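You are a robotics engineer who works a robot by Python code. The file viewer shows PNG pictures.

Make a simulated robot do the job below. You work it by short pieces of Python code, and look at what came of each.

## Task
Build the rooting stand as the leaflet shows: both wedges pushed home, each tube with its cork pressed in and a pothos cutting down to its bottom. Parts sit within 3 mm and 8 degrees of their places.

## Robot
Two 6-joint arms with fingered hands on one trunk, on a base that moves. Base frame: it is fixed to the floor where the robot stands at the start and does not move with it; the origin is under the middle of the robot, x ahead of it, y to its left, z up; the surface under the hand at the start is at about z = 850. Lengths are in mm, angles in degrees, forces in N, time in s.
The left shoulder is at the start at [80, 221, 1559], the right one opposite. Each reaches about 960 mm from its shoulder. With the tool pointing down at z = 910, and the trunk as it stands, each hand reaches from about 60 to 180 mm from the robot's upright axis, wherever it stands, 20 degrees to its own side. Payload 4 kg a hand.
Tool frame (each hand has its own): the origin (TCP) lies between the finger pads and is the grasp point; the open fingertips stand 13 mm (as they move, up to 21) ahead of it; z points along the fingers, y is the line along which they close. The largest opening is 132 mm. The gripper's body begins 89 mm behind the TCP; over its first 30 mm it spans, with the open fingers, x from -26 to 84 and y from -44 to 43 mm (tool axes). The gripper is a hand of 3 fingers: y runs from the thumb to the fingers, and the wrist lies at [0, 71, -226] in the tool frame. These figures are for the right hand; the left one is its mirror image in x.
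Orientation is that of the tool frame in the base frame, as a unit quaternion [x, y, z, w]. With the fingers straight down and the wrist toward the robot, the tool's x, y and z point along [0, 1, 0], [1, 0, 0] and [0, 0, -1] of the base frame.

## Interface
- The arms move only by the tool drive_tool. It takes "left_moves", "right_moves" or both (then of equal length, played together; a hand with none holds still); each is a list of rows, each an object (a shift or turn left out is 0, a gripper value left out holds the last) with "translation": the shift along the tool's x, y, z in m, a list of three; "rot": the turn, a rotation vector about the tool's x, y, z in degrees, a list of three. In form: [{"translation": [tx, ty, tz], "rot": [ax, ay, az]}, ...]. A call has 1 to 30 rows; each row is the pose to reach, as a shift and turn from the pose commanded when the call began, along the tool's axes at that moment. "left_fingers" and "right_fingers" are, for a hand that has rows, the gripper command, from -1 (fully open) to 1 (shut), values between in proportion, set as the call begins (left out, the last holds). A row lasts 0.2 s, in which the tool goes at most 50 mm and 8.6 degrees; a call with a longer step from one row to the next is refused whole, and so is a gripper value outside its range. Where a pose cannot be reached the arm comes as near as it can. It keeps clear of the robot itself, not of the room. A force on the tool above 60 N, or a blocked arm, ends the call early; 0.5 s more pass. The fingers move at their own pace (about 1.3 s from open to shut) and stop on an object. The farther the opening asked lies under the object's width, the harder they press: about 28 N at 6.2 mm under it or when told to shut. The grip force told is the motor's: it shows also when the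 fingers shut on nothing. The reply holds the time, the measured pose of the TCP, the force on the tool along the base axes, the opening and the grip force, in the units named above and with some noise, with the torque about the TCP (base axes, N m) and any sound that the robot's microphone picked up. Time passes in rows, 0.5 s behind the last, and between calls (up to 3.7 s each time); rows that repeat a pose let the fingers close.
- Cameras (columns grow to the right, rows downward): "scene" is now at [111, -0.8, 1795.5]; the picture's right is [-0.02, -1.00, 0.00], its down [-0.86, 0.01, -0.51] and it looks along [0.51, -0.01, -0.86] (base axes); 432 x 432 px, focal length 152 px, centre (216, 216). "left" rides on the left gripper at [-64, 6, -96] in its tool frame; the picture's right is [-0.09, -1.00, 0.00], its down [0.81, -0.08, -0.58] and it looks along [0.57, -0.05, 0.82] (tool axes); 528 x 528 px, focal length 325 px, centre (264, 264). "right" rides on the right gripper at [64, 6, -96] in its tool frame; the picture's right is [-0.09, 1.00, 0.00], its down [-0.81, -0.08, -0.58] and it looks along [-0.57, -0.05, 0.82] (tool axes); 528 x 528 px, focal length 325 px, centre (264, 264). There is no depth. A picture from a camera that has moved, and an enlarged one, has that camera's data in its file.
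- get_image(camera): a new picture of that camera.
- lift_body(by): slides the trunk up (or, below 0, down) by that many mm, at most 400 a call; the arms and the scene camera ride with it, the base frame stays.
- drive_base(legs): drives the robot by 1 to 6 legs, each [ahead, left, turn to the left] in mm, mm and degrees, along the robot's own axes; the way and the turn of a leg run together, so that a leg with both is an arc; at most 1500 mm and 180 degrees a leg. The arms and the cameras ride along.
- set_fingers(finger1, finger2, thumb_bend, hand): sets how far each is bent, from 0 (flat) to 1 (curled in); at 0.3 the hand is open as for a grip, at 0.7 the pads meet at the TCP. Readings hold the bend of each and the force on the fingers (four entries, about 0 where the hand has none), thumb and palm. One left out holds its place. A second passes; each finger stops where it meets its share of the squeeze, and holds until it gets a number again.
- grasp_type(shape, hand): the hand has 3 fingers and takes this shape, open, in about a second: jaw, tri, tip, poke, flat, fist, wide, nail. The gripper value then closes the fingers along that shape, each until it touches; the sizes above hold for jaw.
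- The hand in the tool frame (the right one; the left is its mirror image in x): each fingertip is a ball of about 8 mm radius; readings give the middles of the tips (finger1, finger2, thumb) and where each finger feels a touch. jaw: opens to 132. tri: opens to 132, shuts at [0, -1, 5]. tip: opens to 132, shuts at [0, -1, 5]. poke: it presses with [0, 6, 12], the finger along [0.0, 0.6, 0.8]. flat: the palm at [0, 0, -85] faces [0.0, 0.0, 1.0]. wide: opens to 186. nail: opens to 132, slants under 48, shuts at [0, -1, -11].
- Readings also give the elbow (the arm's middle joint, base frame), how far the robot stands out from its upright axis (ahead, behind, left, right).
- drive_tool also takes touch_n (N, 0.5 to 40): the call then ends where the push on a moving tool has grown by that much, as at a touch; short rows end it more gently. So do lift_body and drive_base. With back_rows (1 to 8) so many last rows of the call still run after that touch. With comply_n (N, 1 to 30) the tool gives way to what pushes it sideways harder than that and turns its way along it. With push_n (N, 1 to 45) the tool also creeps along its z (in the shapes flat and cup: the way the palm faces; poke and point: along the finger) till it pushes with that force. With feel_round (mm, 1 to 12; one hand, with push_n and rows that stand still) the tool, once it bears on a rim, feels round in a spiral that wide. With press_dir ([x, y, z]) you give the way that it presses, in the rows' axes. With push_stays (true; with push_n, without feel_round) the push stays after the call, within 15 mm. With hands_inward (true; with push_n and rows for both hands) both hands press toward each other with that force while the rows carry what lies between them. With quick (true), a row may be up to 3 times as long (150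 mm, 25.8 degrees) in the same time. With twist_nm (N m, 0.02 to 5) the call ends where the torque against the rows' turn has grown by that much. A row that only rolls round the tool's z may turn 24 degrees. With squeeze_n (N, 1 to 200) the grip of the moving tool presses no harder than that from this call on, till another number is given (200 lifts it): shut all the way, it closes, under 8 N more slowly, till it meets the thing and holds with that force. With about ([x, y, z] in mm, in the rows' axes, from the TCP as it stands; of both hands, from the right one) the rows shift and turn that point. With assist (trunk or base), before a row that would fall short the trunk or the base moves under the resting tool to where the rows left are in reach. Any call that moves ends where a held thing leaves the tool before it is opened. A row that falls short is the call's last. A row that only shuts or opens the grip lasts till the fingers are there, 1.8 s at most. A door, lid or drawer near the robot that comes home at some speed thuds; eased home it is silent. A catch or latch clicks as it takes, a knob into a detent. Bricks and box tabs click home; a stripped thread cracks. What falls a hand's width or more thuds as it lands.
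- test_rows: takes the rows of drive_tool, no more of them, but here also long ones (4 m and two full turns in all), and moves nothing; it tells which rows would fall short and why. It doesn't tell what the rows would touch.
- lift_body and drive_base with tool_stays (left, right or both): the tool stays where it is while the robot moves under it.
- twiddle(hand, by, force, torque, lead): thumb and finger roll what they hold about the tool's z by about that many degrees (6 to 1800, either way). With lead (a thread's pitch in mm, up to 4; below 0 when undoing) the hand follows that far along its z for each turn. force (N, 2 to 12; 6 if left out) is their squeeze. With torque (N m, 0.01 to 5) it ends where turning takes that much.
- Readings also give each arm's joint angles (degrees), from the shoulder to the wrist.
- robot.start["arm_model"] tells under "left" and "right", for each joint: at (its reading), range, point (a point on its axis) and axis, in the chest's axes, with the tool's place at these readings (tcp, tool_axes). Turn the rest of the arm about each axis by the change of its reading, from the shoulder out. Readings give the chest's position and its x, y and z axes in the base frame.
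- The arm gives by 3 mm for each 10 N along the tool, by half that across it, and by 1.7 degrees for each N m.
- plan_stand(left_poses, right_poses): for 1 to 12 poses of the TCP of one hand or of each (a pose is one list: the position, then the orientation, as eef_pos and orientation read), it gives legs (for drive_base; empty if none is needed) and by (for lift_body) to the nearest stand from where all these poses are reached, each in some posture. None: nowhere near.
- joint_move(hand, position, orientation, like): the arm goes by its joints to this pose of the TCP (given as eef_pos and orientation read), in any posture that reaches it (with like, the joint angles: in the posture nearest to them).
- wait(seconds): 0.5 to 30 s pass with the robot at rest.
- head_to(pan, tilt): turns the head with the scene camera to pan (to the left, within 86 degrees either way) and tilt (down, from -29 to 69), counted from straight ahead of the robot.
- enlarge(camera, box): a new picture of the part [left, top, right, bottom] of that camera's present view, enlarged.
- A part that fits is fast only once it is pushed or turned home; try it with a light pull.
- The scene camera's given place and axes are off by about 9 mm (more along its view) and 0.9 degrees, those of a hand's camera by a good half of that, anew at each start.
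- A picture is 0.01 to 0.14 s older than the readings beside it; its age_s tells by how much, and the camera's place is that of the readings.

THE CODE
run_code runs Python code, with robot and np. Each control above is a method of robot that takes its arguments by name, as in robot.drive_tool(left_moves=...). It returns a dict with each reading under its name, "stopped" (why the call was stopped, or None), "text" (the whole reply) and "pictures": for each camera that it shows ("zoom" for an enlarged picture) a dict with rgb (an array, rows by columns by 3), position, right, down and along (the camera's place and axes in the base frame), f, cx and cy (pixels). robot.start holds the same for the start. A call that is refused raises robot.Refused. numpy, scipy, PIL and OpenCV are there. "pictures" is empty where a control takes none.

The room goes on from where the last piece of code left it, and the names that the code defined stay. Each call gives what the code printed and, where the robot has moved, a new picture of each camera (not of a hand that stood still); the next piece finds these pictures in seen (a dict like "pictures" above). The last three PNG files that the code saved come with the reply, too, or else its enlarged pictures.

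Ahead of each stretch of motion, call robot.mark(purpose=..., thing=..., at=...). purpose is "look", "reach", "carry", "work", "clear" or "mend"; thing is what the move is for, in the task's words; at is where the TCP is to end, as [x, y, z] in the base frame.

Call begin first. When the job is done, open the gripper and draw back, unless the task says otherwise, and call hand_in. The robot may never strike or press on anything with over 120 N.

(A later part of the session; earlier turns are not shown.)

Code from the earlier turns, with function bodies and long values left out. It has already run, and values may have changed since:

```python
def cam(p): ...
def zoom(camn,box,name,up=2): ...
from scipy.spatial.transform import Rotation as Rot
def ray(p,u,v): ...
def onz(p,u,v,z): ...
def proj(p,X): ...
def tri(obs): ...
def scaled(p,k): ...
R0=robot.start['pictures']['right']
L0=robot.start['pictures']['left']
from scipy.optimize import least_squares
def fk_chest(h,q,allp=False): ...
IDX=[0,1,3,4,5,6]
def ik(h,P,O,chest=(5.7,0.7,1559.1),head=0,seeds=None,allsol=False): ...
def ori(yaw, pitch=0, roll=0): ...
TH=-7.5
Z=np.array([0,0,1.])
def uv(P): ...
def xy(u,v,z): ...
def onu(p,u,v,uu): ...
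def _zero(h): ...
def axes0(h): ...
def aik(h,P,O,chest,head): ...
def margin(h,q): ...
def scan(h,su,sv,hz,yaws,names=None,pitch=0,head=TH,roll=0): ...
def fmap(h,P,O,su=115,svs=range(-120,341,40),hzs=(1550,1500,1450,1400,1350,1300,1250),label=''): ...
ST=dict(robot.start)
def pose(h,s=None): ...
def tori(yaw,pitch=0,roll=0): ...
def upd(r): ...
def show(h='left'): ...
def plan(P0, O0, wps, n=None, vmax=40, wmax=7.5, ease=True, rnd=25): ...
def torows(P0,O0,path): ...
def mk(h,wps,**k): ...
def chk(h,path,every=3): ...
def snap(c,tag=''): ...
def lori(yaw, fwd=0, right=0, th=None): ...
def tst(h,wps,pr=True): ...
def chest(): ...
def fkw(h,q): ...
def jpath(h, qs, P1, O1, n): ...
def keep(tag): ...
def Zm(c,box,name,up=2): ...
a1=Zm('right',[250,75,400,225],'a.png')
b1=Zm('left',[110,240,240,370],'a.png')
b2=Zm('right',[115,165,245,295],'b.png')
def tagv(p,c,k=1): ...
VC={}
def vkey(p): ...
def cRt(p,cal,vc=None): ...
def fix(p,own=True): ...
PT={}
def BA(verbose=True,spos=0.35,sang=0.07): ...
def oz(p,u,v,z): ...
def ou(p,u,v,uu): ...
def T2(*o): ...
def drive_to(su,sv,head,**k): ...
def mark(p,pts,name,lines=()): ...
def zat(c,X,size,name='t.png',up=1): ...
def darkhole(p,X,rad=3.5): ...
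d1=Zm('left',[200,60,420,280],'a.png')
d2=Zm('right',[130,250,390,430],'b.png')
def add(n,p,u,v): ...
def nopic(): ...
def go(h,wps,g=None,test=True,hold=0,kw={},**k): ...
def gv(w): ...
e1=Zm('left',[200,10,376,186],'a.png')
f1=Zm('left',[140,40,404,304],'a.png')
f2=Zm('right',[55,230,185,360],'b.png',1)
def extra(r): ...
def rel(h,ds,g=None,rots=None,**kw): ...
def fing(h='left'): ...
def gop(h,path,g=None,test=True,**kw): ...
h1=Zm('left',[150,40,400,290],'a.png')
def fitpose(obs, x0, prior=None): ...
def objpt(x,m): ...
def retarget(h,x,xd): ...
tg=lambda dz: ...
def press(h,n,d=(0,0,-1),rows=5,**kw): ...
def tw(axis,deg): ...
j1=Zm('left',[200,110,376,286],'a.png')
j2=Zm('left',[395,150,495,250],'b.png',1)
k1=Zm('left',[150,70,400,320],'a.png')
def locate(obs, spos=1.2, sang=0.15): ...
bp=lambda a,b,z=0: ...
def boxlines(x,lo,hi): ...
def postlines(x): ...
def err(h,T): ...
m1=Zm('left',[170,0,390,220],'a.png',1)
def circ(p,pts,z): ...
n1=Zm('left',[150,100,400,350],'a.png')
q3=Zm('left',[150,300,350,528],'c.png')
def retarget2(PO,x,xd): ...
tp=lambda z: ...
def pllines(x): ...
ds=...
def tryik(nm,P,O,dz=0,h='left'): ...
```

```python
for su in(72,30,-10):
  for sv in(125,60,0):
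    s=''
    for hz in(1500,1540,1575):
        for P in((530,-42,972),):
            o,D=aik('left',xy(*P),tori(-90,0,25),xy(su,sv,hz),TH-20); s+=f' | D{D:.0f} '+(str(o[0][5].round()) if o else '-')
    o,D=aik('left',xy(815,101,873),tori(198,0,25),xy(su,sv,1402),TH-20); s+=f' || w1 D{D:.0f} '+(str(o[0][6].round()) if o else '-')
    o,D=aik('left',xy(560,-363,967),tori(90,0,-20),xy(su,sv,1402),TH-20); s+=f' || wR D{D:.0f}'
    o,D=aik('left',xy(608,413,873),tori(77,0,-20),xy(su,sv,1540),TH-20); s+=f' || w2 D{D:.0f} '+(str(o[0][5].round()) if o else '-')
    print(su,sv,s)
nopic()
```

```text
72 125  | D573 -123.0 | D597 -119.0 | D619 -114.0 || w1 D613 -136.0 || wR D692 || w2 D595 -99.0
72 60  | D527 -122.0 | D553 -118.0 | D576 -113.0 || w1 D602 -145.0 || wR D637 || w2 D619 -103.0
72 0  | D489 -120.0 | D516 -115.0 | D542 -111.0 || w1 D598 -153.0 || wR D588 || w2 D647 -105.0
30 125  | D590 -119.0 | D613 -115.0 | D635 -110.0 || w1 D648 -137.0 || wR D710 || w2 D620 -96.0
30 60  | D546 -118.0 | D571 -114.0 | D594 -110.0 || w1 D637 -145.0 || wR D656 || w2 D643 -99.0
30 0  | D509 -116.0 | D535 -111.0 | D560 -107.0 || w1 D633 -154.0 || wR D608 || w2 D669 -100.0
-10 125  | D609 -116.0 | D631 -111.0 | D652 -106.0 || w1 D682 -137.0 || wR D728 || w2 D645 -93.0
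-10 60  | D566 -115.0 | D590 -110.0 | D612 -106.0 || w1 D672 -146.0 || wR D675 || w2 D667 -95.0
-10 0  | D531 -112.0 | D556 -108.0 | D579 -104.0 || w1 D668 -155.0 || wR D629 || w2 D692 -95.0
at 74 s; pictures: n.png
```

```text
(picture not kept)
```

```python
P0,O0=pose('left'); p0=uv(P0)
robot.mark(purpose='clear',thing='top plate',at=xy(590,-60,1020).tolist())
path=[(P0,O0)]*2+plan(P0,O0,[(P0+Z*60,O0),(xy(600,40,1020),tori(188,0,12))],rnd=20)
r=gop('left',path,g=gv(72))
robot.mark(purpose='reach',thing='wedge',at=xy(814.5,102,874).tolist())
r=upd(robot.grasp_type(shape='tip',hand='left')); show('left'); fing()
Ow1=tori(198,0,25)
Pw=xy(814.5,102.5,874)
r=go('left',[(xy(740,125,970),Ow1),(Pw-Ow1[:,2]*45,Ow1)],g=gv(36)); fing()
```

```text
t=78.7 stop=None left uvz=[ 600.85   42.09 1017.2 ] F=[ 0.56 -0.43 -0.3 ] M=[-0.   -0.04 -0.02] gap=72.1 grip=0.0 q=[-16.8, 9.5, 0.0, 122.3, -19.9, -94.5, -139.1] z=[ 0.03 -0.21 -0.98] y=[-0.99 -0.14  0.  ]
t=79.6 stop=None left uvz=[ 600.69   41.76 1017.4 ] F=[-0.49  0.64 -0.3 ] M=[-0.02 -0.02 -0.04] gap=130.4 grip=0.0 q=[-16.9, 9.5, 0.0, 122.3, -19.9, -94.5, -139.1] z=[ 0.03 -0.21 -0.98] y=[-0.99 -0.14  0.  ]
[[-11.6, 72.8, 6.5], [11.6, 71.9, 6.5], [0.4, -73.0, 4.0]] [0.0, 0.0, 0.0, 0.0, 0.0, 0.0] {'left_touch': [[-11.1, 23.4, 4.0], [10.9, 25.3, 5.2], [0.4, -25.5, 3.3]]}
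t=81.8 stop=None left uvz=[805.92 119.31 918.4 ] F=[ 0.65  0.39 -0.7 ] M=[0.01 0.   0.01] gap=34.6 grip=0.0 q=[6.3, 19.7, 0.0, 86.8, -4.1, -60.3, -138.5] z=[ 0.14 -0.4  -0.9 ] y=[-0.95 -0.31 -0.  ]
[[-12.0, 23.7, 5.4], [11.8, 23.9, 5.1], [0.8, -24.6, 2.4]] [0.1, 0.0, 0.1, 0.2, 0.0, 0.1] {'left_touch': [[-11.1, 23.4, 4.0], [10.9, 25.3, 5.2], [0.4, -25.5, 3.3]]}
at 82 s; pictures: scene, left
```

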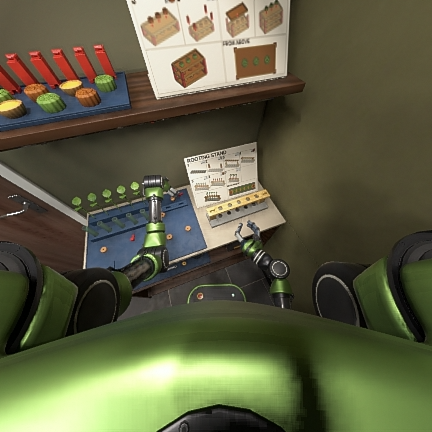

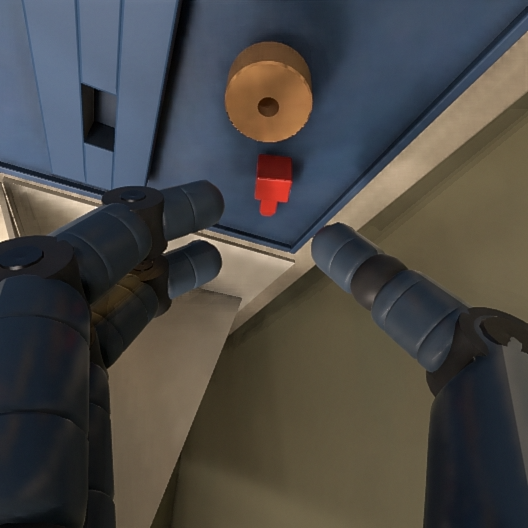

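```python
s1_=Zm('left',[228,140,316,228],'a.png'); mark(s1_,list(PT.values()),'a.png')
for su,sv in((20,50),(-10,50),(-30,30),(-10,0)):
    s=''
    for ln in(0,6):
        for hz in(1540,1575):
            o,D=aik('left',xy(530,-42,972),tori(-90,5,ln),xy(su,sv,hz),TH-20); s+=f' | D{D:.0f} '+(str(o[0][5].round()) if o else '-')
    o,D=aik('left',xy(550,-363,967),tori(90,5,0),xy(su,sv,1402),TH-20); s+=f' || wR D{D:.0f}'
    o,D=aik('left',xy(608,413,873),tori(77,5,0),xy(su,sv,1500),TH-20); s+=f' || w2 D{D:.0f} '+(str(o[0][5].round()) if o else '-')
    print(su,sv,s)
print(uv(tori(198,5,0)[:,1]),uv(tori(198,5,0)[:,2]))
```

```text
20 50  | D623 -123.0 | D643 -118.0 | D610 -121.0 | D631 -117.0 || wR D671 || w2 D674 -111.0
-10 50  | D641 -120.0 | D661 -115.0 | D627 -118.0 | D648 -114.0 || wR D688 || w2 D695 -107.0
-30 30  | D643 -118.0 | D662 -113.0 | D628 -116.0 | D649 -112.0 || wR D686 || w2 D717 -100.0
-10 0  | D614 -120.0 | D635 -115.0 | D600 -118.0 | D621 -113.0 || wR D653 || w2 D716 -103.0
[-0.95 -0.31 -0.09] [ 0.08  0.03 -1.  ]
at 82 s; pictures: a.png
```

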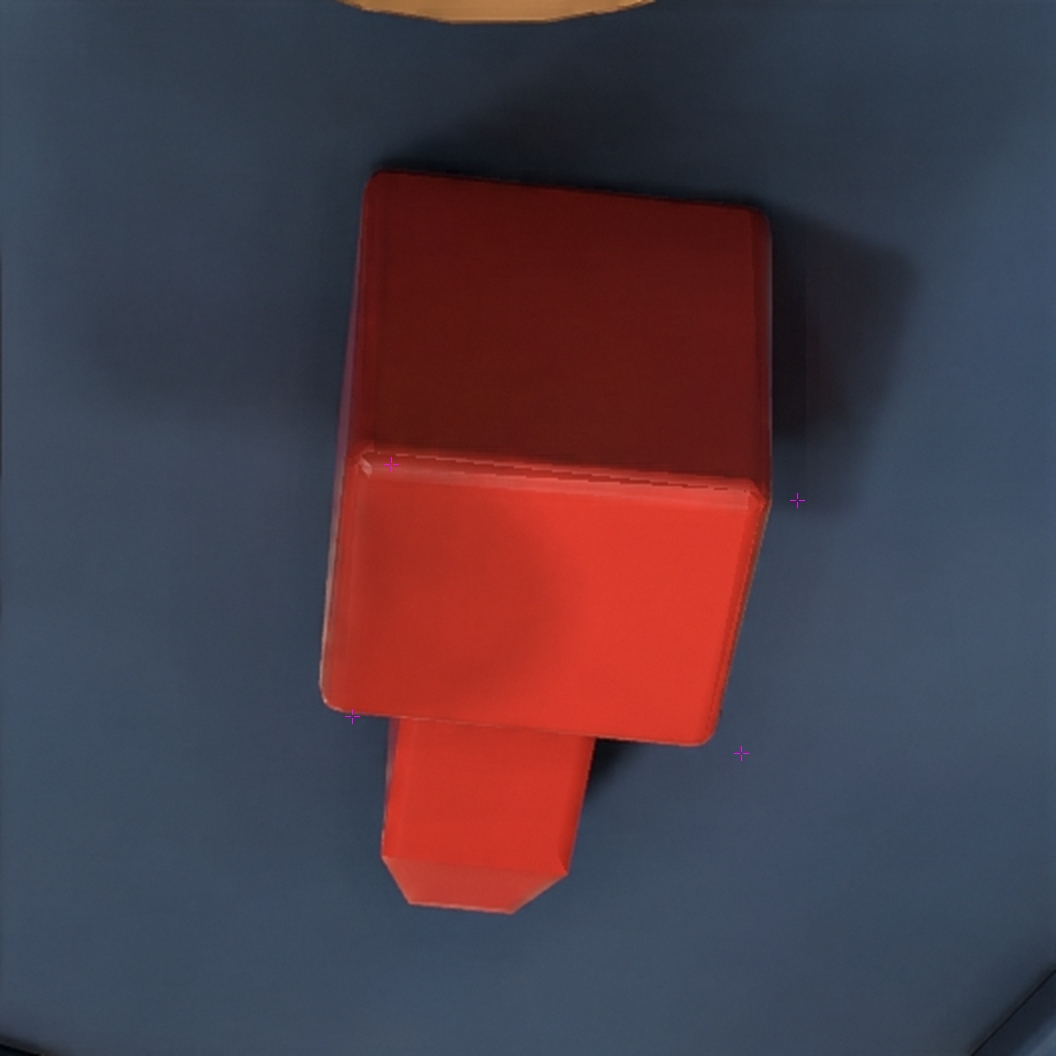

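```python
def wpts(d):
    a,b,h,s,sz0,sz1,t,e,tb,tz0,tz1=d
    return dict(rbn=(-a,-b,0),rbf=(-a,b,0),rtn=(-a,-b,h),rtf=(-a,b,h),ftn=(a,-b,h),ftf=(a,b,h),fbn=(a,-b,0),fbf=(a,b,0),ttn=(t,-s,sz1),ttf=(t,s,sz1),tbn=(t,-s,sz0),tbf=(t,s,sz0),etn=(e,-tb,tz1),etf=(e,tb,tz1),ebn=(e,-tb,tz0),ebf=(e,tb,tz0))
WO=[(s1_,dict(rbn=(369,169),rbf=(770,209),rtn=(350,455),rtf=(771,490),ftn=(318,709),ftf=(714,747),ttn=(383,857),ttf=(568,874),etn=(410,903),etf=(513,913))),
(j2,dict(rbn=(141,117),rbf=(337,94),rtn=(183,229),rtf=(388,207),ftn=(151,353),ftf=(350,336),ttn=(146,427),ttf=(243,419),etn=(150,451),etf=(201,447),fbn=(118,243),tbn=(132,372))),
(e1,dict(rbn=(753,797),rbf=(851,779),rtn=(764,846),rtf=(863,826),ftn=(769,921),ftf=(863,904),ttn=(793,980),ttf=(842,971),etn=(804,1003),etf=(831,999))),
(b2,dict(rtn=(857,496),rtf=(853,458),ftn=(918,488),ftf=(914,452),rbn=(866,547),fbn=(924,540),ttn=(995,496),ttf=(990,474),tbn=(998,522),etn=(1023,499),etf=(1021,486),ebn=(1025,514)))]
def fw(x):
    M=wpts(x[3:14]); X=np.r_[x[0],x[1],859.7,0,x[20],x[2]]; r=[]
    for i,(p,o) in enumerate(WO):
        off=np.zeros(2) if i==0 else x[12+2*i:14+2*i]; k=p['f']/np.linalg.norm(p['position']-Pw)
        r+=[(proj(fix(p),xy(*objpt(X,M[n])))-o[n]-off)/k**0.5 for n in o]
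    return np.concatenate(r)
rr_=least_squares(fw,np.r_[815,101,-72,7.1,7.8,15.5,4.25,0,8.5,26,33,2.3,2,6.5,np.zeros(7)]); print(rr_.x,np.abs(rr_.fun).max())
WD=rr_.x[3:14]; WM=wpts(WD)
for su,sv in((20,50),(-10,50),(-30,30),(-10,0)):
    s=''
    for ln in(0,6):
        for hz in(1540,1575):
            o,D=aik('left',xy(530,-42,972),tori(-90,-5,ln),xy(su,sv,hz),TH-20); s+=f' | D{D:.0f} '+(str(o[0][5].round()) if o else '-')
    o,D=aik('left',xy(550,-363,967),tori(90,-5,0),xy(su,sv,1402),TH-20); s+=f' || wR D{D:.0f}'
    o,D=aik('left',xy(608,413,873),tori(77,-5,0),xy(su,sv,1500),TH-20); s+=f' || w2 D{D:.0f} '+(str(o[0][5].round()) if o else '-')
    print(su,sv,s)
nopic()
```

```text
[813.62 100.78 -72.41   7.19   7.85  14.82   4.28   0.18   7.93  24.83  31.79   2.42   0.08   5.05 -15.08  -0.32  -7.51   0.94   1.21   4.19   0.84] 1.6544695966462217
20 50  | D594 -119.0 | D614 -114.0 | D580 -117.0 | D601 -112.0 || wR D697 || w2 D646 -108.0
-10 50  | D613 -117.0 | D633 -112.0 | D599 -115.0 | D619 -110.0 || wR D714 || w2 D667 -105.0
-30 30  | D616 -115.0 | D636 -110.0 | D601 -113.0 | D621 -108.0 || wR D711 || w2 D689 -102.0
-10 0  | D588 -116.0 | D609 -111.0 | D573 -114.0 | D594 -109.0 || wR D677 || w2 D686 -104.0
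at 82 s; pictures: n.png
```

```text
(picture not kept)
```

```python
Ow1=tori(197.6,-5,4); Pw=xy(813.7,101.0,873.8)
robot.mark(purpose='reach',thing='wedge',at=Pw.tolist())
P0,O0=pose('left')
path=plan(P0,O0,[(Pw+Z*18,Ow1)])+[(Pw+Z*d,Ow1) for d in(11,6,3,2)]
r=gop('left',path,g=gv(30)); print(err('left',(Pw,Ow1))); fing()
s2_=Zm('left',[200,170,340,310],'a.png')
def wlines(x): return boxlines(x,(-WD[0],-WD[1],0),(WD[0],WD[1],WD[2]))+boxlines(x,(WD[0],-WD[3],0),(WD[6],WD[3],WD[5]))+boxlines(x,(WD[7],-WD[8],0),(WD[7],WD[8],WD[10]))
mark(s2_,[],'a.png',wlines(np.array([813.62,100.78,859.7,0,0,-72.4])))
```

```text
t=83.9 stop=None left uvz=[814.13 102.14 875.1 ] F=[ 0.1  -0.79  0.6 ] M=[ 0.03 -0.06  0.03] gap=29.8 grip=0.2 q=[-0.9, 32.5, 0.0, 63.8, -20.2, -67.2, -136.9] z=[-0.07 -0.09 -0.99] y=[-0.95 -0.3   0.09]
(array([0.43, 1.14, 1.3 ]), array([0.25, 0.22, 0.11]))
[[-11.7, 23.5, 4.8], [12.1, 23.3, 4.6], [0.9, -23.5, 4.2]] [0.0, 0.1, 0.0, 0.0, 1.9, 0.1] {'left_touch': [None, None, [-4.8, -26.1, 14.4]]}
at 84 s; pictures: scene, left, a.png
```

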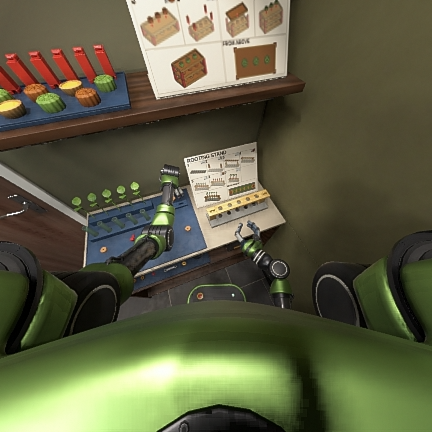

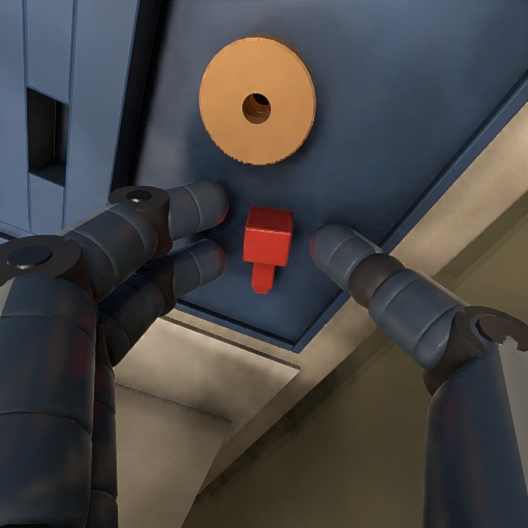

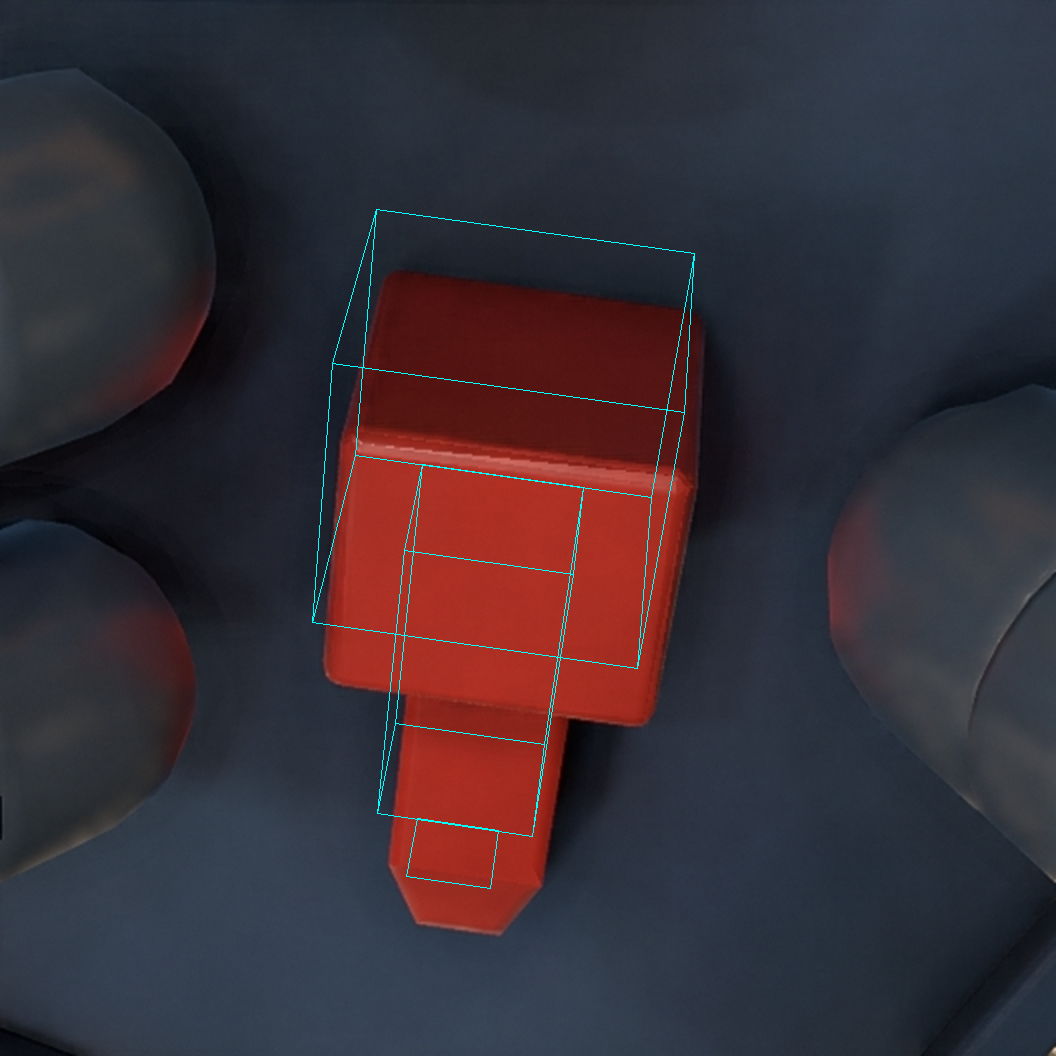

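```python
def circle3(c,r,n,N=40):
    n=np.array(n,float)/np.linalg.norm(n); a=np.cross(n,[0.3,0.5,0.8]); a/=np.linalg.norm(a); b=np.cross(n,a)
    return [np.array(c)+r*(np.cos(t)*a+np.sin(t)*b) for t in np.linspace(0,2*np.pi,N)]
def tiplines(p,h='left'):
    P,O=pose(h); return [circle3(P+O@np.array(t),8,P+O@np.array(t)-fix(p)['position']) for t in ST[h+'_fingertips']]
ow=dict(rbn=(387,269),rbf=(704,311),rtn=(344,435),rtf=(697,483),ftn=(323,684),ftf=(648,728),ttn=(388,864),ttf=(542,883),etn=(417,923),etf=(500,935))
xw=fitpose([(WM[n],s2_,*ow[n]) for n in ow],[814,98,859,0,0,-72.4],prior=[9,9,1.0,.3,.3,3])
P,O=pose('left'); print('head centre in tool',O.T@(xy(*objpt(xw,(0,0,7.5)))-P))
s3_=Zm('left',[150,150,390,390],'a.png'); mark(s3_,[],'a.png',wlines(xw)+tiplines(s3_))
```

```text
fit [815.19  98.76 861.09   0.18   0.58 -72.4 ] res [-1.  1. -0.  3.  1. -2. -2. -2.  2. -1.  0.  1. -0. -0.  0.  3. -0. -0.  0. -1.]
head centre in tool [ 3.18 -0.58  6.7 ]
at 84 s; pictures: a.png
```

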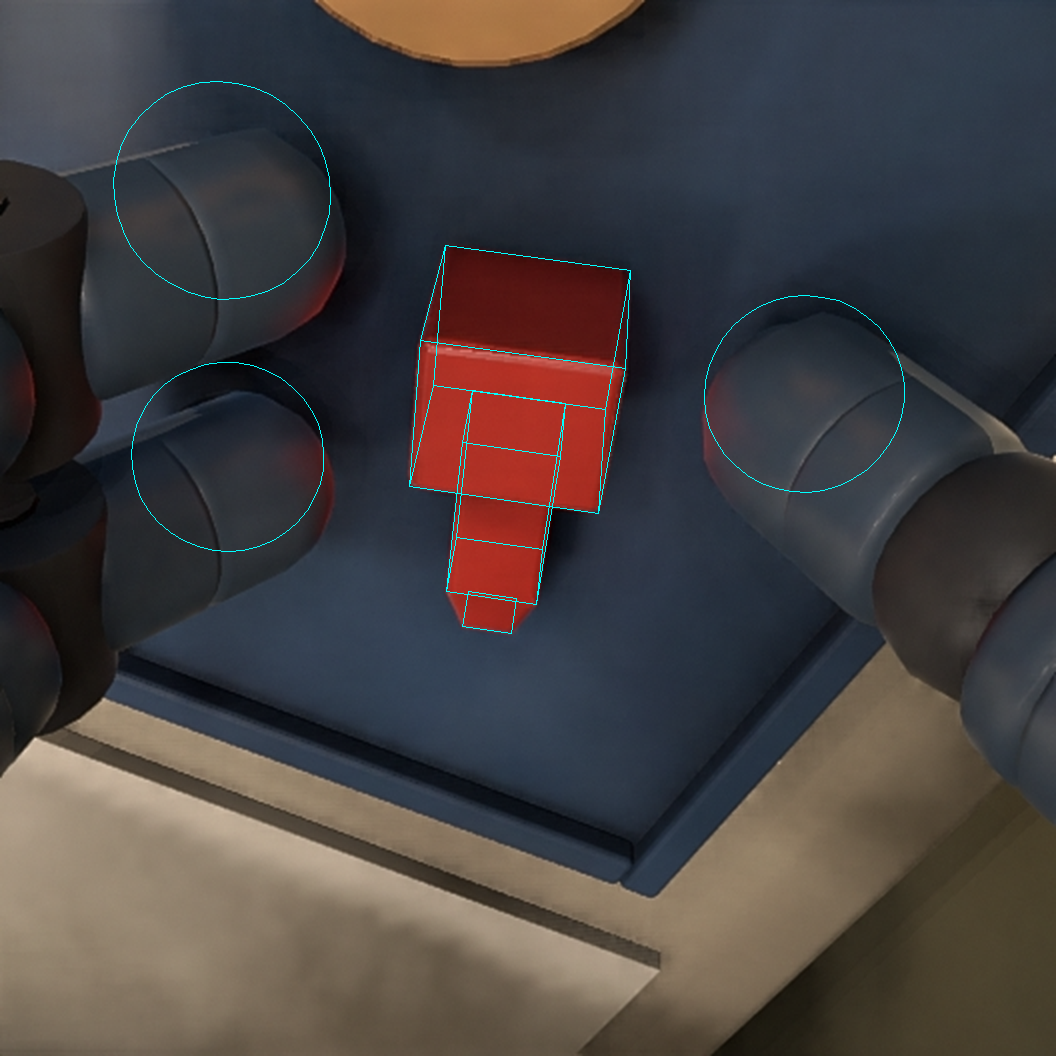

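```python
P,O=pose('left'); d=uv(O[:,0]*1.9)+[0,0,0.8]
r=rel('left',[tuple(d)]*6,g=1.0,squeeze_n=16); fing()
s2_=Zm('left',[200,170,340,310],'a.png')
```

```text
t=85.7 stop=None left uvz=[815.03  98.42 877.4 ] F=[0.08 0.92 1.6 ] M=[-0.04  0.    0.01] gap=9.7 grip=16.1 q=[-1.0, 32.7, 0.0, 63.7, -20.2, -67.3, -136.9] z=[-0.06 -0.09 -0.99] y=[-0.95 -0.3   0.09]
[[-11.5, 13.2, 6.3], [10.7, 9.5, 4.8], [0.2, -14.0, 2.9]] [9.8, 8.8, 0.0, 0.1, 14.8, 0.1] {'left_touch': [[-9.8, 7.4, 4.0], [12.0, 7.0, 9.5], [-1.0, -6.9, 4.1]]}
at 86 s; pictures: scene, left, a.png
```

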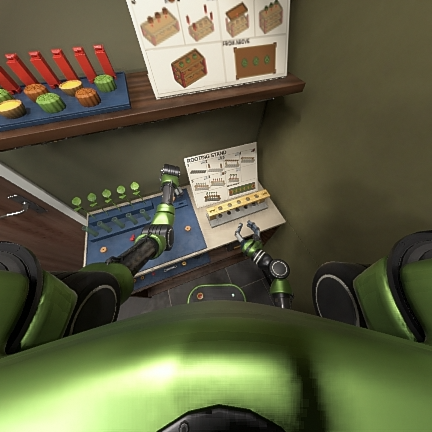

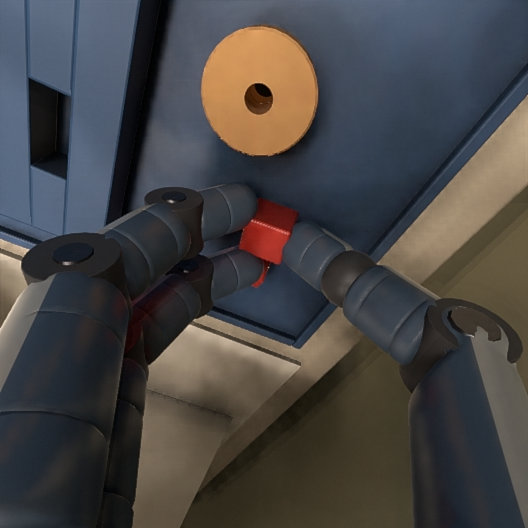

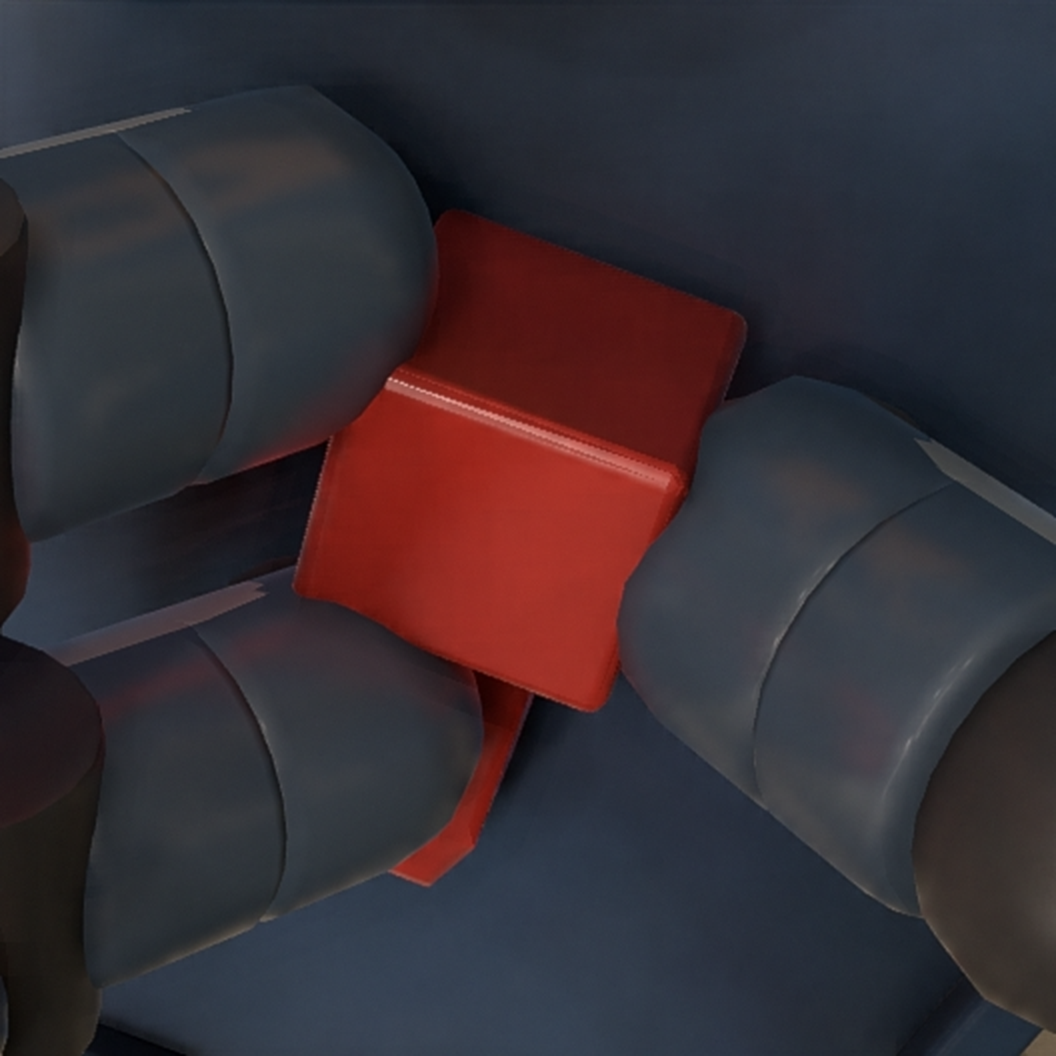

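```python
robot.mark(purpose='mend',thing='wedge',at=Pw.tolist())
P,O=pose('left'); d=uv(-O[:,0]*1.5)
r=rel('left',[(0,0,0),tuple(d),tuple(d)],g=gv(28)); fing()
s2_=Zm('left',[200,170,340,310],'a.png')
```

```text
t=87.3 stop=None left uvz=[815.14 101.36 875.7 ] F=[-0.01  0.1   1.  ] M=[ 0.02 -0.03  0.01] gap=28.3 grip=0.1 q=[-0.9, 32.6, 0.0, 63.9, -20.2, -67.2, -136.9] z=[-0.06 -0.09 -0.99] y=[-0.95 -0.3   0.09]
[[-12.1, 22.1, 5.0], [12.1, 22.2, 5.3], [0.3, -23.2, 3.9]] [0.0, 0.1, 0.0, 0.0, 0.5, 0.1] {'left_touch': [None, None, [-4.7, -24.8, 16.3]]}
at 87 s; pictures: scene, left, a.png
```

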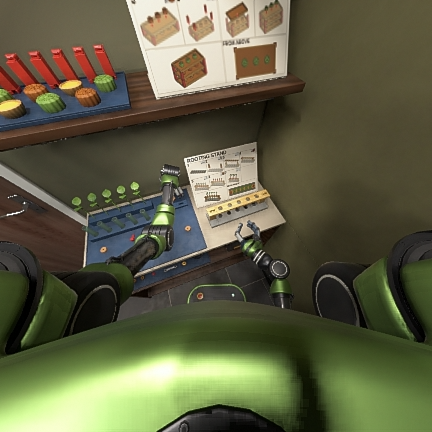

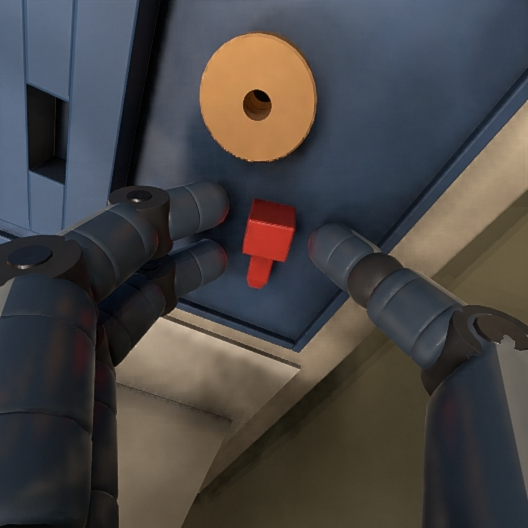

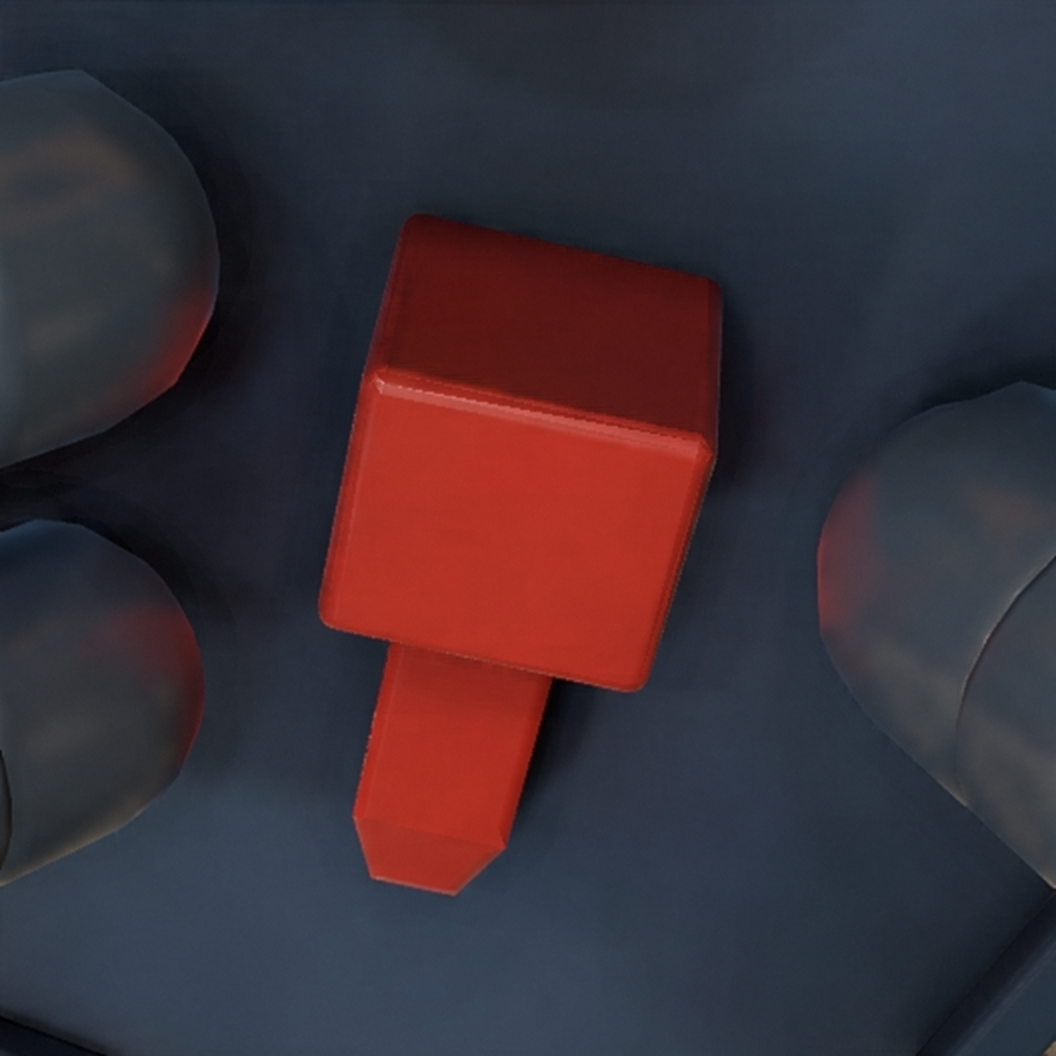

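```python
ow=dict(rbn=(409,212),rbf=(723,281),rtn=(367,370),rtf=(718,441),ftn=(316,625),ftf=(641,694),ttn=(353,818),ttf=(506,846),etn=(372,879),etf=(455,895))
xw=fitpose([(WM[n],s2_,*ow[n]) for n in ow],[814,98,861.3,0,0,-76],prior=[9,9,0.3,.3,.3,9])
P,O=pose('left'); hc=O.T@(xy(*objpt(xw,(0,0,7.5)))-P); print('head centre in tool',hc)
yw=np.degrees(np.arctan2(*uv(O[:,0])[[1,0]])); print('tool x yaw',yw)
d=uv(O[:,0]*(hc[0]-2.3)+O[:,1]*(hc[1]+0.3)*0.5); d[2]=0; print(d)
r=rel('left',[tuple(d)]*2,rots=[(0,0,xw[5]+72.4)]*2); fing()
s2_=Zm('left',[200,170,340,310],'a.png')
```

```text
fit [813.46 102.4  860.09   0.1    0.34 -77.62] res [-2. -2.  1. -1. -1. -2. -0.  4.  1. -0.  1.  0. -1. -1.  1.  3. -0.  0.  0.  2.]
head centre in tool [-2.    0.55  8.07]
tool x yaw -71.92327171191941
[-1.73  3.95  0.  ]
t=88.0 stop=None left uvz=[812.61 105.27 875.6 ] F=[-0.1  -0.01 -0.2 ] M=[0.   0.   0.04] gap=27.8 grip=0.0 q=[-0.2, 31.8, 0.0, 65.2, -17.1, -65.9, -143.2] z=[-0.07 -0.08 -0.99] y=[-0.97 -0.21  0.08]
[[-12.1, 22.1, 5.0], [12.1, 22.2, 5.3], [0.3, -23.2, 3.9]] [0.0, 0.0, 0.0, 0.0, 0.3, 0.1] {'left_touch': [None, None, [-5.1, -24.8, 15.6]]}
at 88 s; pictures: scene, left, a.png
```

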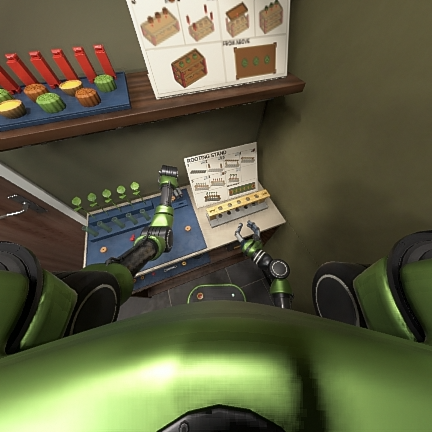

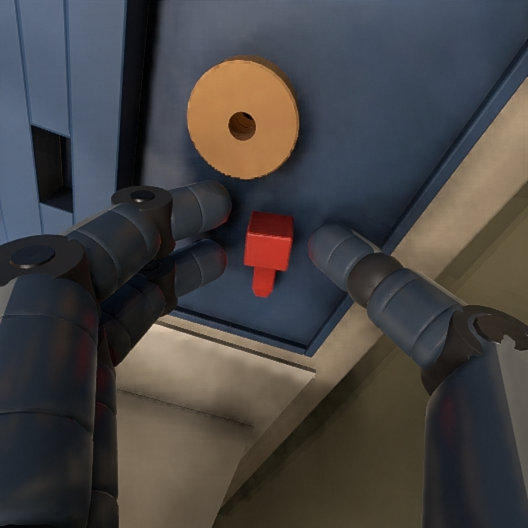

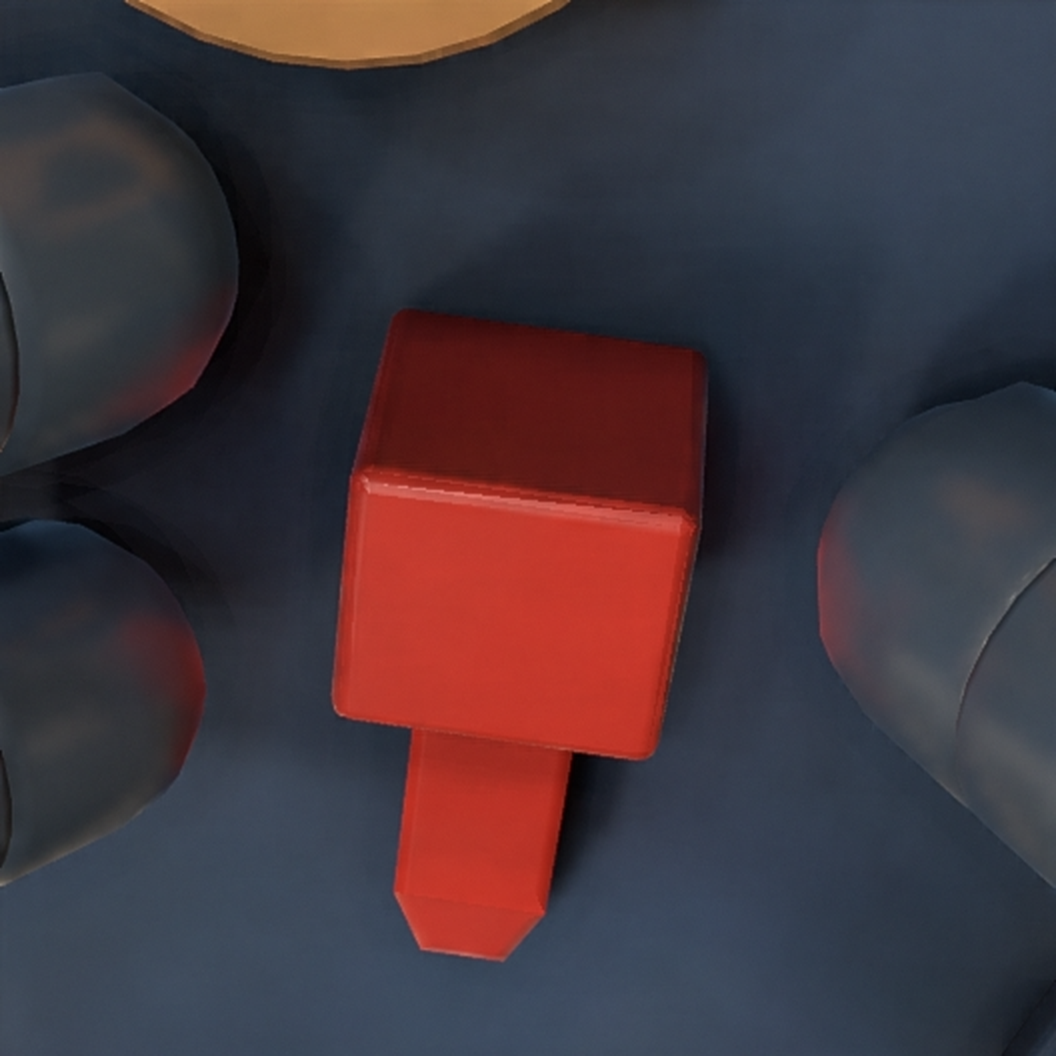

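```python
def intool(p,PO=None):
    P,O=PO or p['tcp']; return O.T@(np.array(p['position'])-P), O.T@np.array(p['along'])
for nm,p in(('s1_',s1_),('s3_',s3_),('s2_',s2_),('j1',j1),('h1',h1),('k1',k1),('n1',n1),('q3',q3)): print(nm,intool(p)[0],np.round(intool(p)[1],4),vkey(p) in VC)
ow=dict(rbn=(396,307),rbf=(710,351),rtn=(354,466),rtf=(701,514),ftn=(331,716),ftf=(652,762),ttn=(395,891),ttf=(546,911),etn=(420,949),etf=(503,961))
xw=fitpose([(WM[n],s2_,*ow[n]) for n in ow],[814,102,860,0,0,-76],prior=[9,9,0.3,.3,.3,9])
P,O=pose('left'); hc=O.T@(xy(*objpt(xw,(0,0,7.5)))-P); print('head centre in tool',hc); nopic()
```

```text
s1_ [-63.33   6.3  -96.38] [ 0.57 -0.05  0.82] False
s3_ [-61.44   4.86 -98.21] [ 0.57 -0.05  0.82] False
s2_ [-63.55   4.46 -97.14] [ 0.57 -0.05  0.82] False
j1 [-64.87   4.69 -96.14] [ 0.57 -0.05  0.82] True
h1 [-63.62   5.22 -95.46] [ 0.57 -0.05  0.82] True
k1 [-65.02   5.42 -97.02] [ 0.57 -0.05  0.82] True
n1 [-63.73   5.05 -96.43] [ 0.57 -0.06  0.82] False
q3 [-64.97   6.28 -98.39] [ 0.57 -0.05  0.82] False
fit [813.94 102.12 859.94   0.15   0.12 -77.76] res [-0. -2. -1. -1.  1.  1. -1.  3.  2. -3.  0. -2. -2.  0.  0.  3.  1.  1.  0.  1.]
head centre in tool [ 2.85 -1.3   8.28]
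at 88 s; pictures: n.png
```

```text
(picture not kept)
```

```python
MOUNT={}
for h,vs,t in(('left',[s1_,s3_,s2_,j1,h1,k1,n1,q3,m1,f1,e1,d1,b1,L0],(-64,6,-96)),('right',[a1,d2,f2,R0],(64,6,-96))):
    Rs=Rot.from_matrix([v['tcp'][1].T@cRt(v,np.zeros(6))[0] for v in vs]); MOUNT[h]=(np.array(t,float),Rs.mean().as_matrix())
    print(h,np.mean([intool(v)[0] for v in vs],0),np.degrees((Rs*Rs.mean().inv()).magnitude()).round(2))
def campose(p):
    R,t=cRt(p,np.zeros(6)); tm,Rm=MOUNT[p['cam']]; O=R@Rm.T; return t-O@tm,O
rawpose=lambda h,s=None:(np.array((s or ST)[h+'_eef_pos'],float),Rot.from_quat((s or ST)[h+'_orientation']).as_matrix())
def pose(h,s=None):
    p=robot.get_image(camera=h)['pictures'][h]; p['cam']=h; return campose(p)
P,O=pose('left'); print(uv(P),uv(rawpose('left')[0]))
hc=O.T@(xy(*objpt(xw,(0,0,7.5)))-P); print(hc)
d=uv(O[:,0]*(hc[0]-0.2)); d[2]=-1.3
rv=uv(O[:,0]*3-O[:,1]*2)
r=rel('left',[tuple(d)]*2,rots=[tuple(rv)]*2); fing()
P,O=pose('left'); print(O.T@(xy(*objpt(xw,(0,0,11)))-P))
s2_=Zm('left',[200,170,340,310],'a.png',1); mark(s2_,[],'a.png',wlines(xw)+tiplines(s2_))
```

```text
left [-63.98   5.2  -96.93] [0.1  0.11 0.22 0.1  0.15 0.05 0.14 0.22 0.11 0.08 0.09 0.19 0.1  0.13]
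right [ 63.65   6.52 -94.76] [0.09 0.12 0.13 0.14]
[814.17 105.34 876.55] [812.61 105.27 875.6 ]
[2.53 0.13 9.34]
t=89.0 stop=None left uvz=[815.47 103.99 876.08] F=[-0.04  0.3  -0.9 ] M=[ 0.03 -0.04  0.01] gap=27.8 grip=0.2 q=[-1.7, 31.2, 0.0, 65.6, -21.3, -64.8, -141.5] z=[-0.03 -0.03 -1.  ] y=[-0.98 -0.22  0.04]
[[-12.1, 22.1, 5.0], [12.1, 22.2, 5.3], [0.3, -23.2, 3.9]] [0.1, 0.1, 0.0, 0.0, 0.1, 0.0] {'left_touch': [None, None, [-5.1, -24.8, 15.6]]}
[1.38 1.72 5.25]
at 89 s; pictures: scene, left, a.png
```

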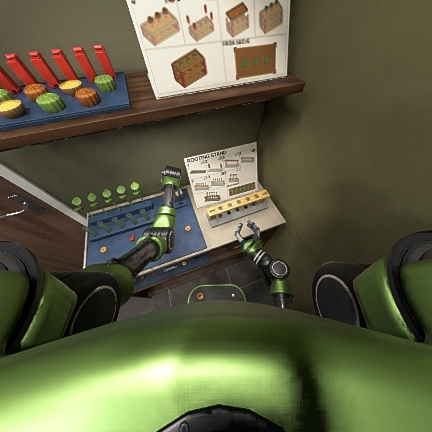

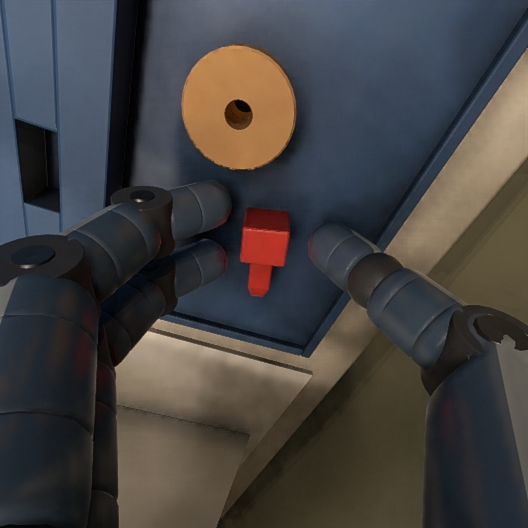

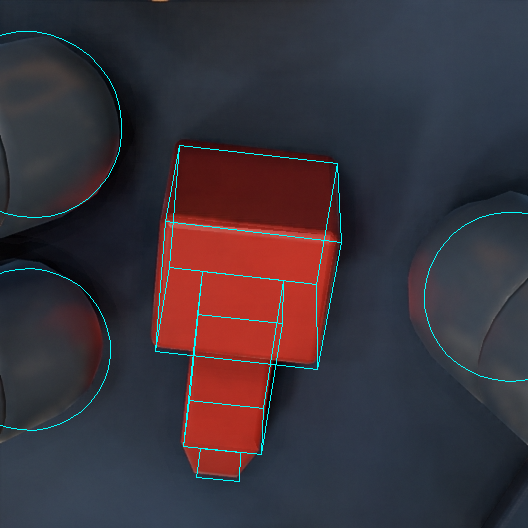

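```python
P,O=pose('left'); d=uv(O[:,0]*0.5+O[:,1]*1.0); d[2]=-0.7
r=rel('left',[tuple(d)]*5,g=gv(9),squeeze_n=22); fing()
s2_=Zm('left',[200,170,340,310],'a.png',1)
```

```text
t=90.5 stop=None left uvz=[814.25 102.62 874.19] F=[-0.3  -0.04 -0.5 ] M=[0.02 0.04 0.  ] gap=13.3 grip=19.1 q=[-1.7, 31.1, 0.0, 65.5, -21.3, -64.6, -141.4] z=[-0.03 -0.03 -1.  ] y=[-0.98 -0.22  0.04]
[[-12.3, 12.7, 5.1], [12.0, 10.8, 5.0], [0.3, -12.3, 1.9]] [10.5, 10.3, 0.0, 0.2, 17.0, 0.0] {'left_touch': [[-9.0, 8.7, 4.4], [8.7, 7.8, 4.3], [0.2, -7.2, 3.2]]}
at 91 s; pictures: scene, left, a.png
```

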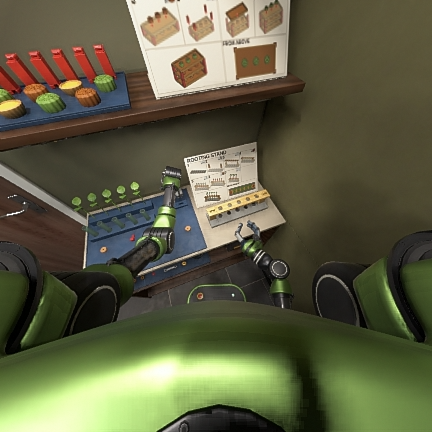

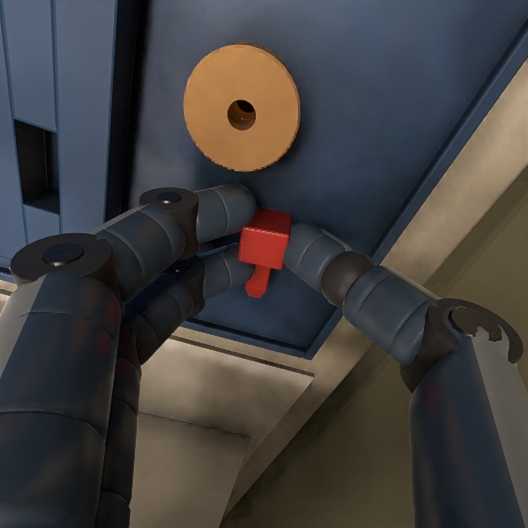

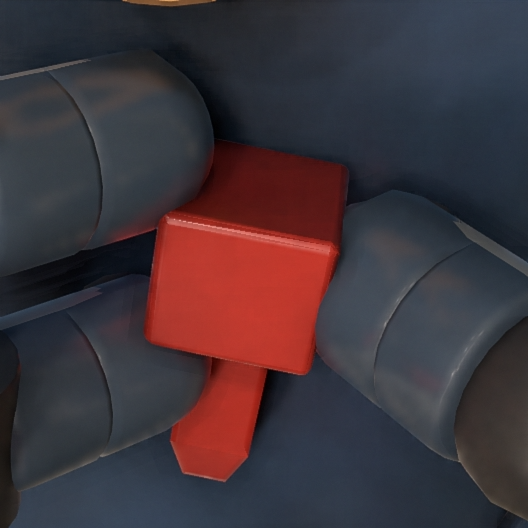

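```python
P0,O0=pose('left')
robot.mark(purpose='carry',thing='wedge',at=xy(545,-42.5,968).tolist())
Om=tori(215,-2,2)
path=[(P0+Z*d,O0) for d in(2,8,18)]; path+=plan(path[-1][0],O0,[(P0+xy(-20,0,28),O0),(xy(690,140,905),Om)],vmax=32,rnd=10)
r=gop('left',path); fing()
r=upd(robot.lift_body(by=172)); show('left')
r=drive_to(-10,0,-20); show('left'); fing()
t1=Zm('left',[200,170,340,310],'a.png')
```

```text
t=93.2 stop=stopped in row 9 (left hand): the held thing left the tool; the commanded pose is now the measured one left uvz=[690.23 142.01 904.62] F=[ 0.38  0.15 -1.4 ] M=[-0.01 -0.02 -0.01] gap=8.5 grip=0.2 q=[-5.2, 12.9, 0.0, 97.9, -31.3, -88.2, -124.6] z=[-0.01 -0.05 -1.  ] y=[-0.82 -0.57  0.03]
  > heard: thud
  > stopped in row 9 (left hand): the held thing left the tool; the commanded pose is now the measured one
[[-12.3, 12.0, 5.0], [11.7, 11.4, 5.8], [-0.5, -13.2, 3.9]] [0.0, 0.1, 0.0, 0.0, 0.0, 0.0] {'left_touch': [[-9.0, 8.7, 4.4], [8.7, 7.8, 4.3], [0.2, -7.2, 3.2]]}
t=95.8 stop=None left uvz=[ 689.19  141.89 1074.82] F=[-0.45  0.34  0.  ] M=[-0.01  0.02  0.01] gap=8.6 grip=0.0 q=[-5.1, 13.0, 0.0, 97.7, -31.3, -88.0, -124.6] z=[-0.01 -0.05 -1.  ] y=[-0.82 -0.57  0.03]
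base [-12.21   0.01   0.  ] -19.6 None
t=98.1 stop=None left uvz=[ 611.     22.49 1075.71] F=[-0.1   0.79  0.  ] M=[-0.03  0.01  0.01] gap=8.6 grip=0.0 q=[-5.2, 13.0, 0.0, 97.8, -31.3, -88.1, -124.6] z=[-0.01 -0.05 -1.  ] y=[-0.82 -0.57  0.04]
[[-12.3, 12.0, 5.0], [11.7, 11.4, 5.8], [-0.5, -13.2, 3.9]] [0.0, 0.0, 0.1, 0.1, 0.0, 0.1] {'left_touch': [[-9.0, 8.7, 4.4], [8.7, 7.8, 4.3], [0.2, -7.2, 3.2]]}
at 98 s; pictures: scene, right, left, a.png
```

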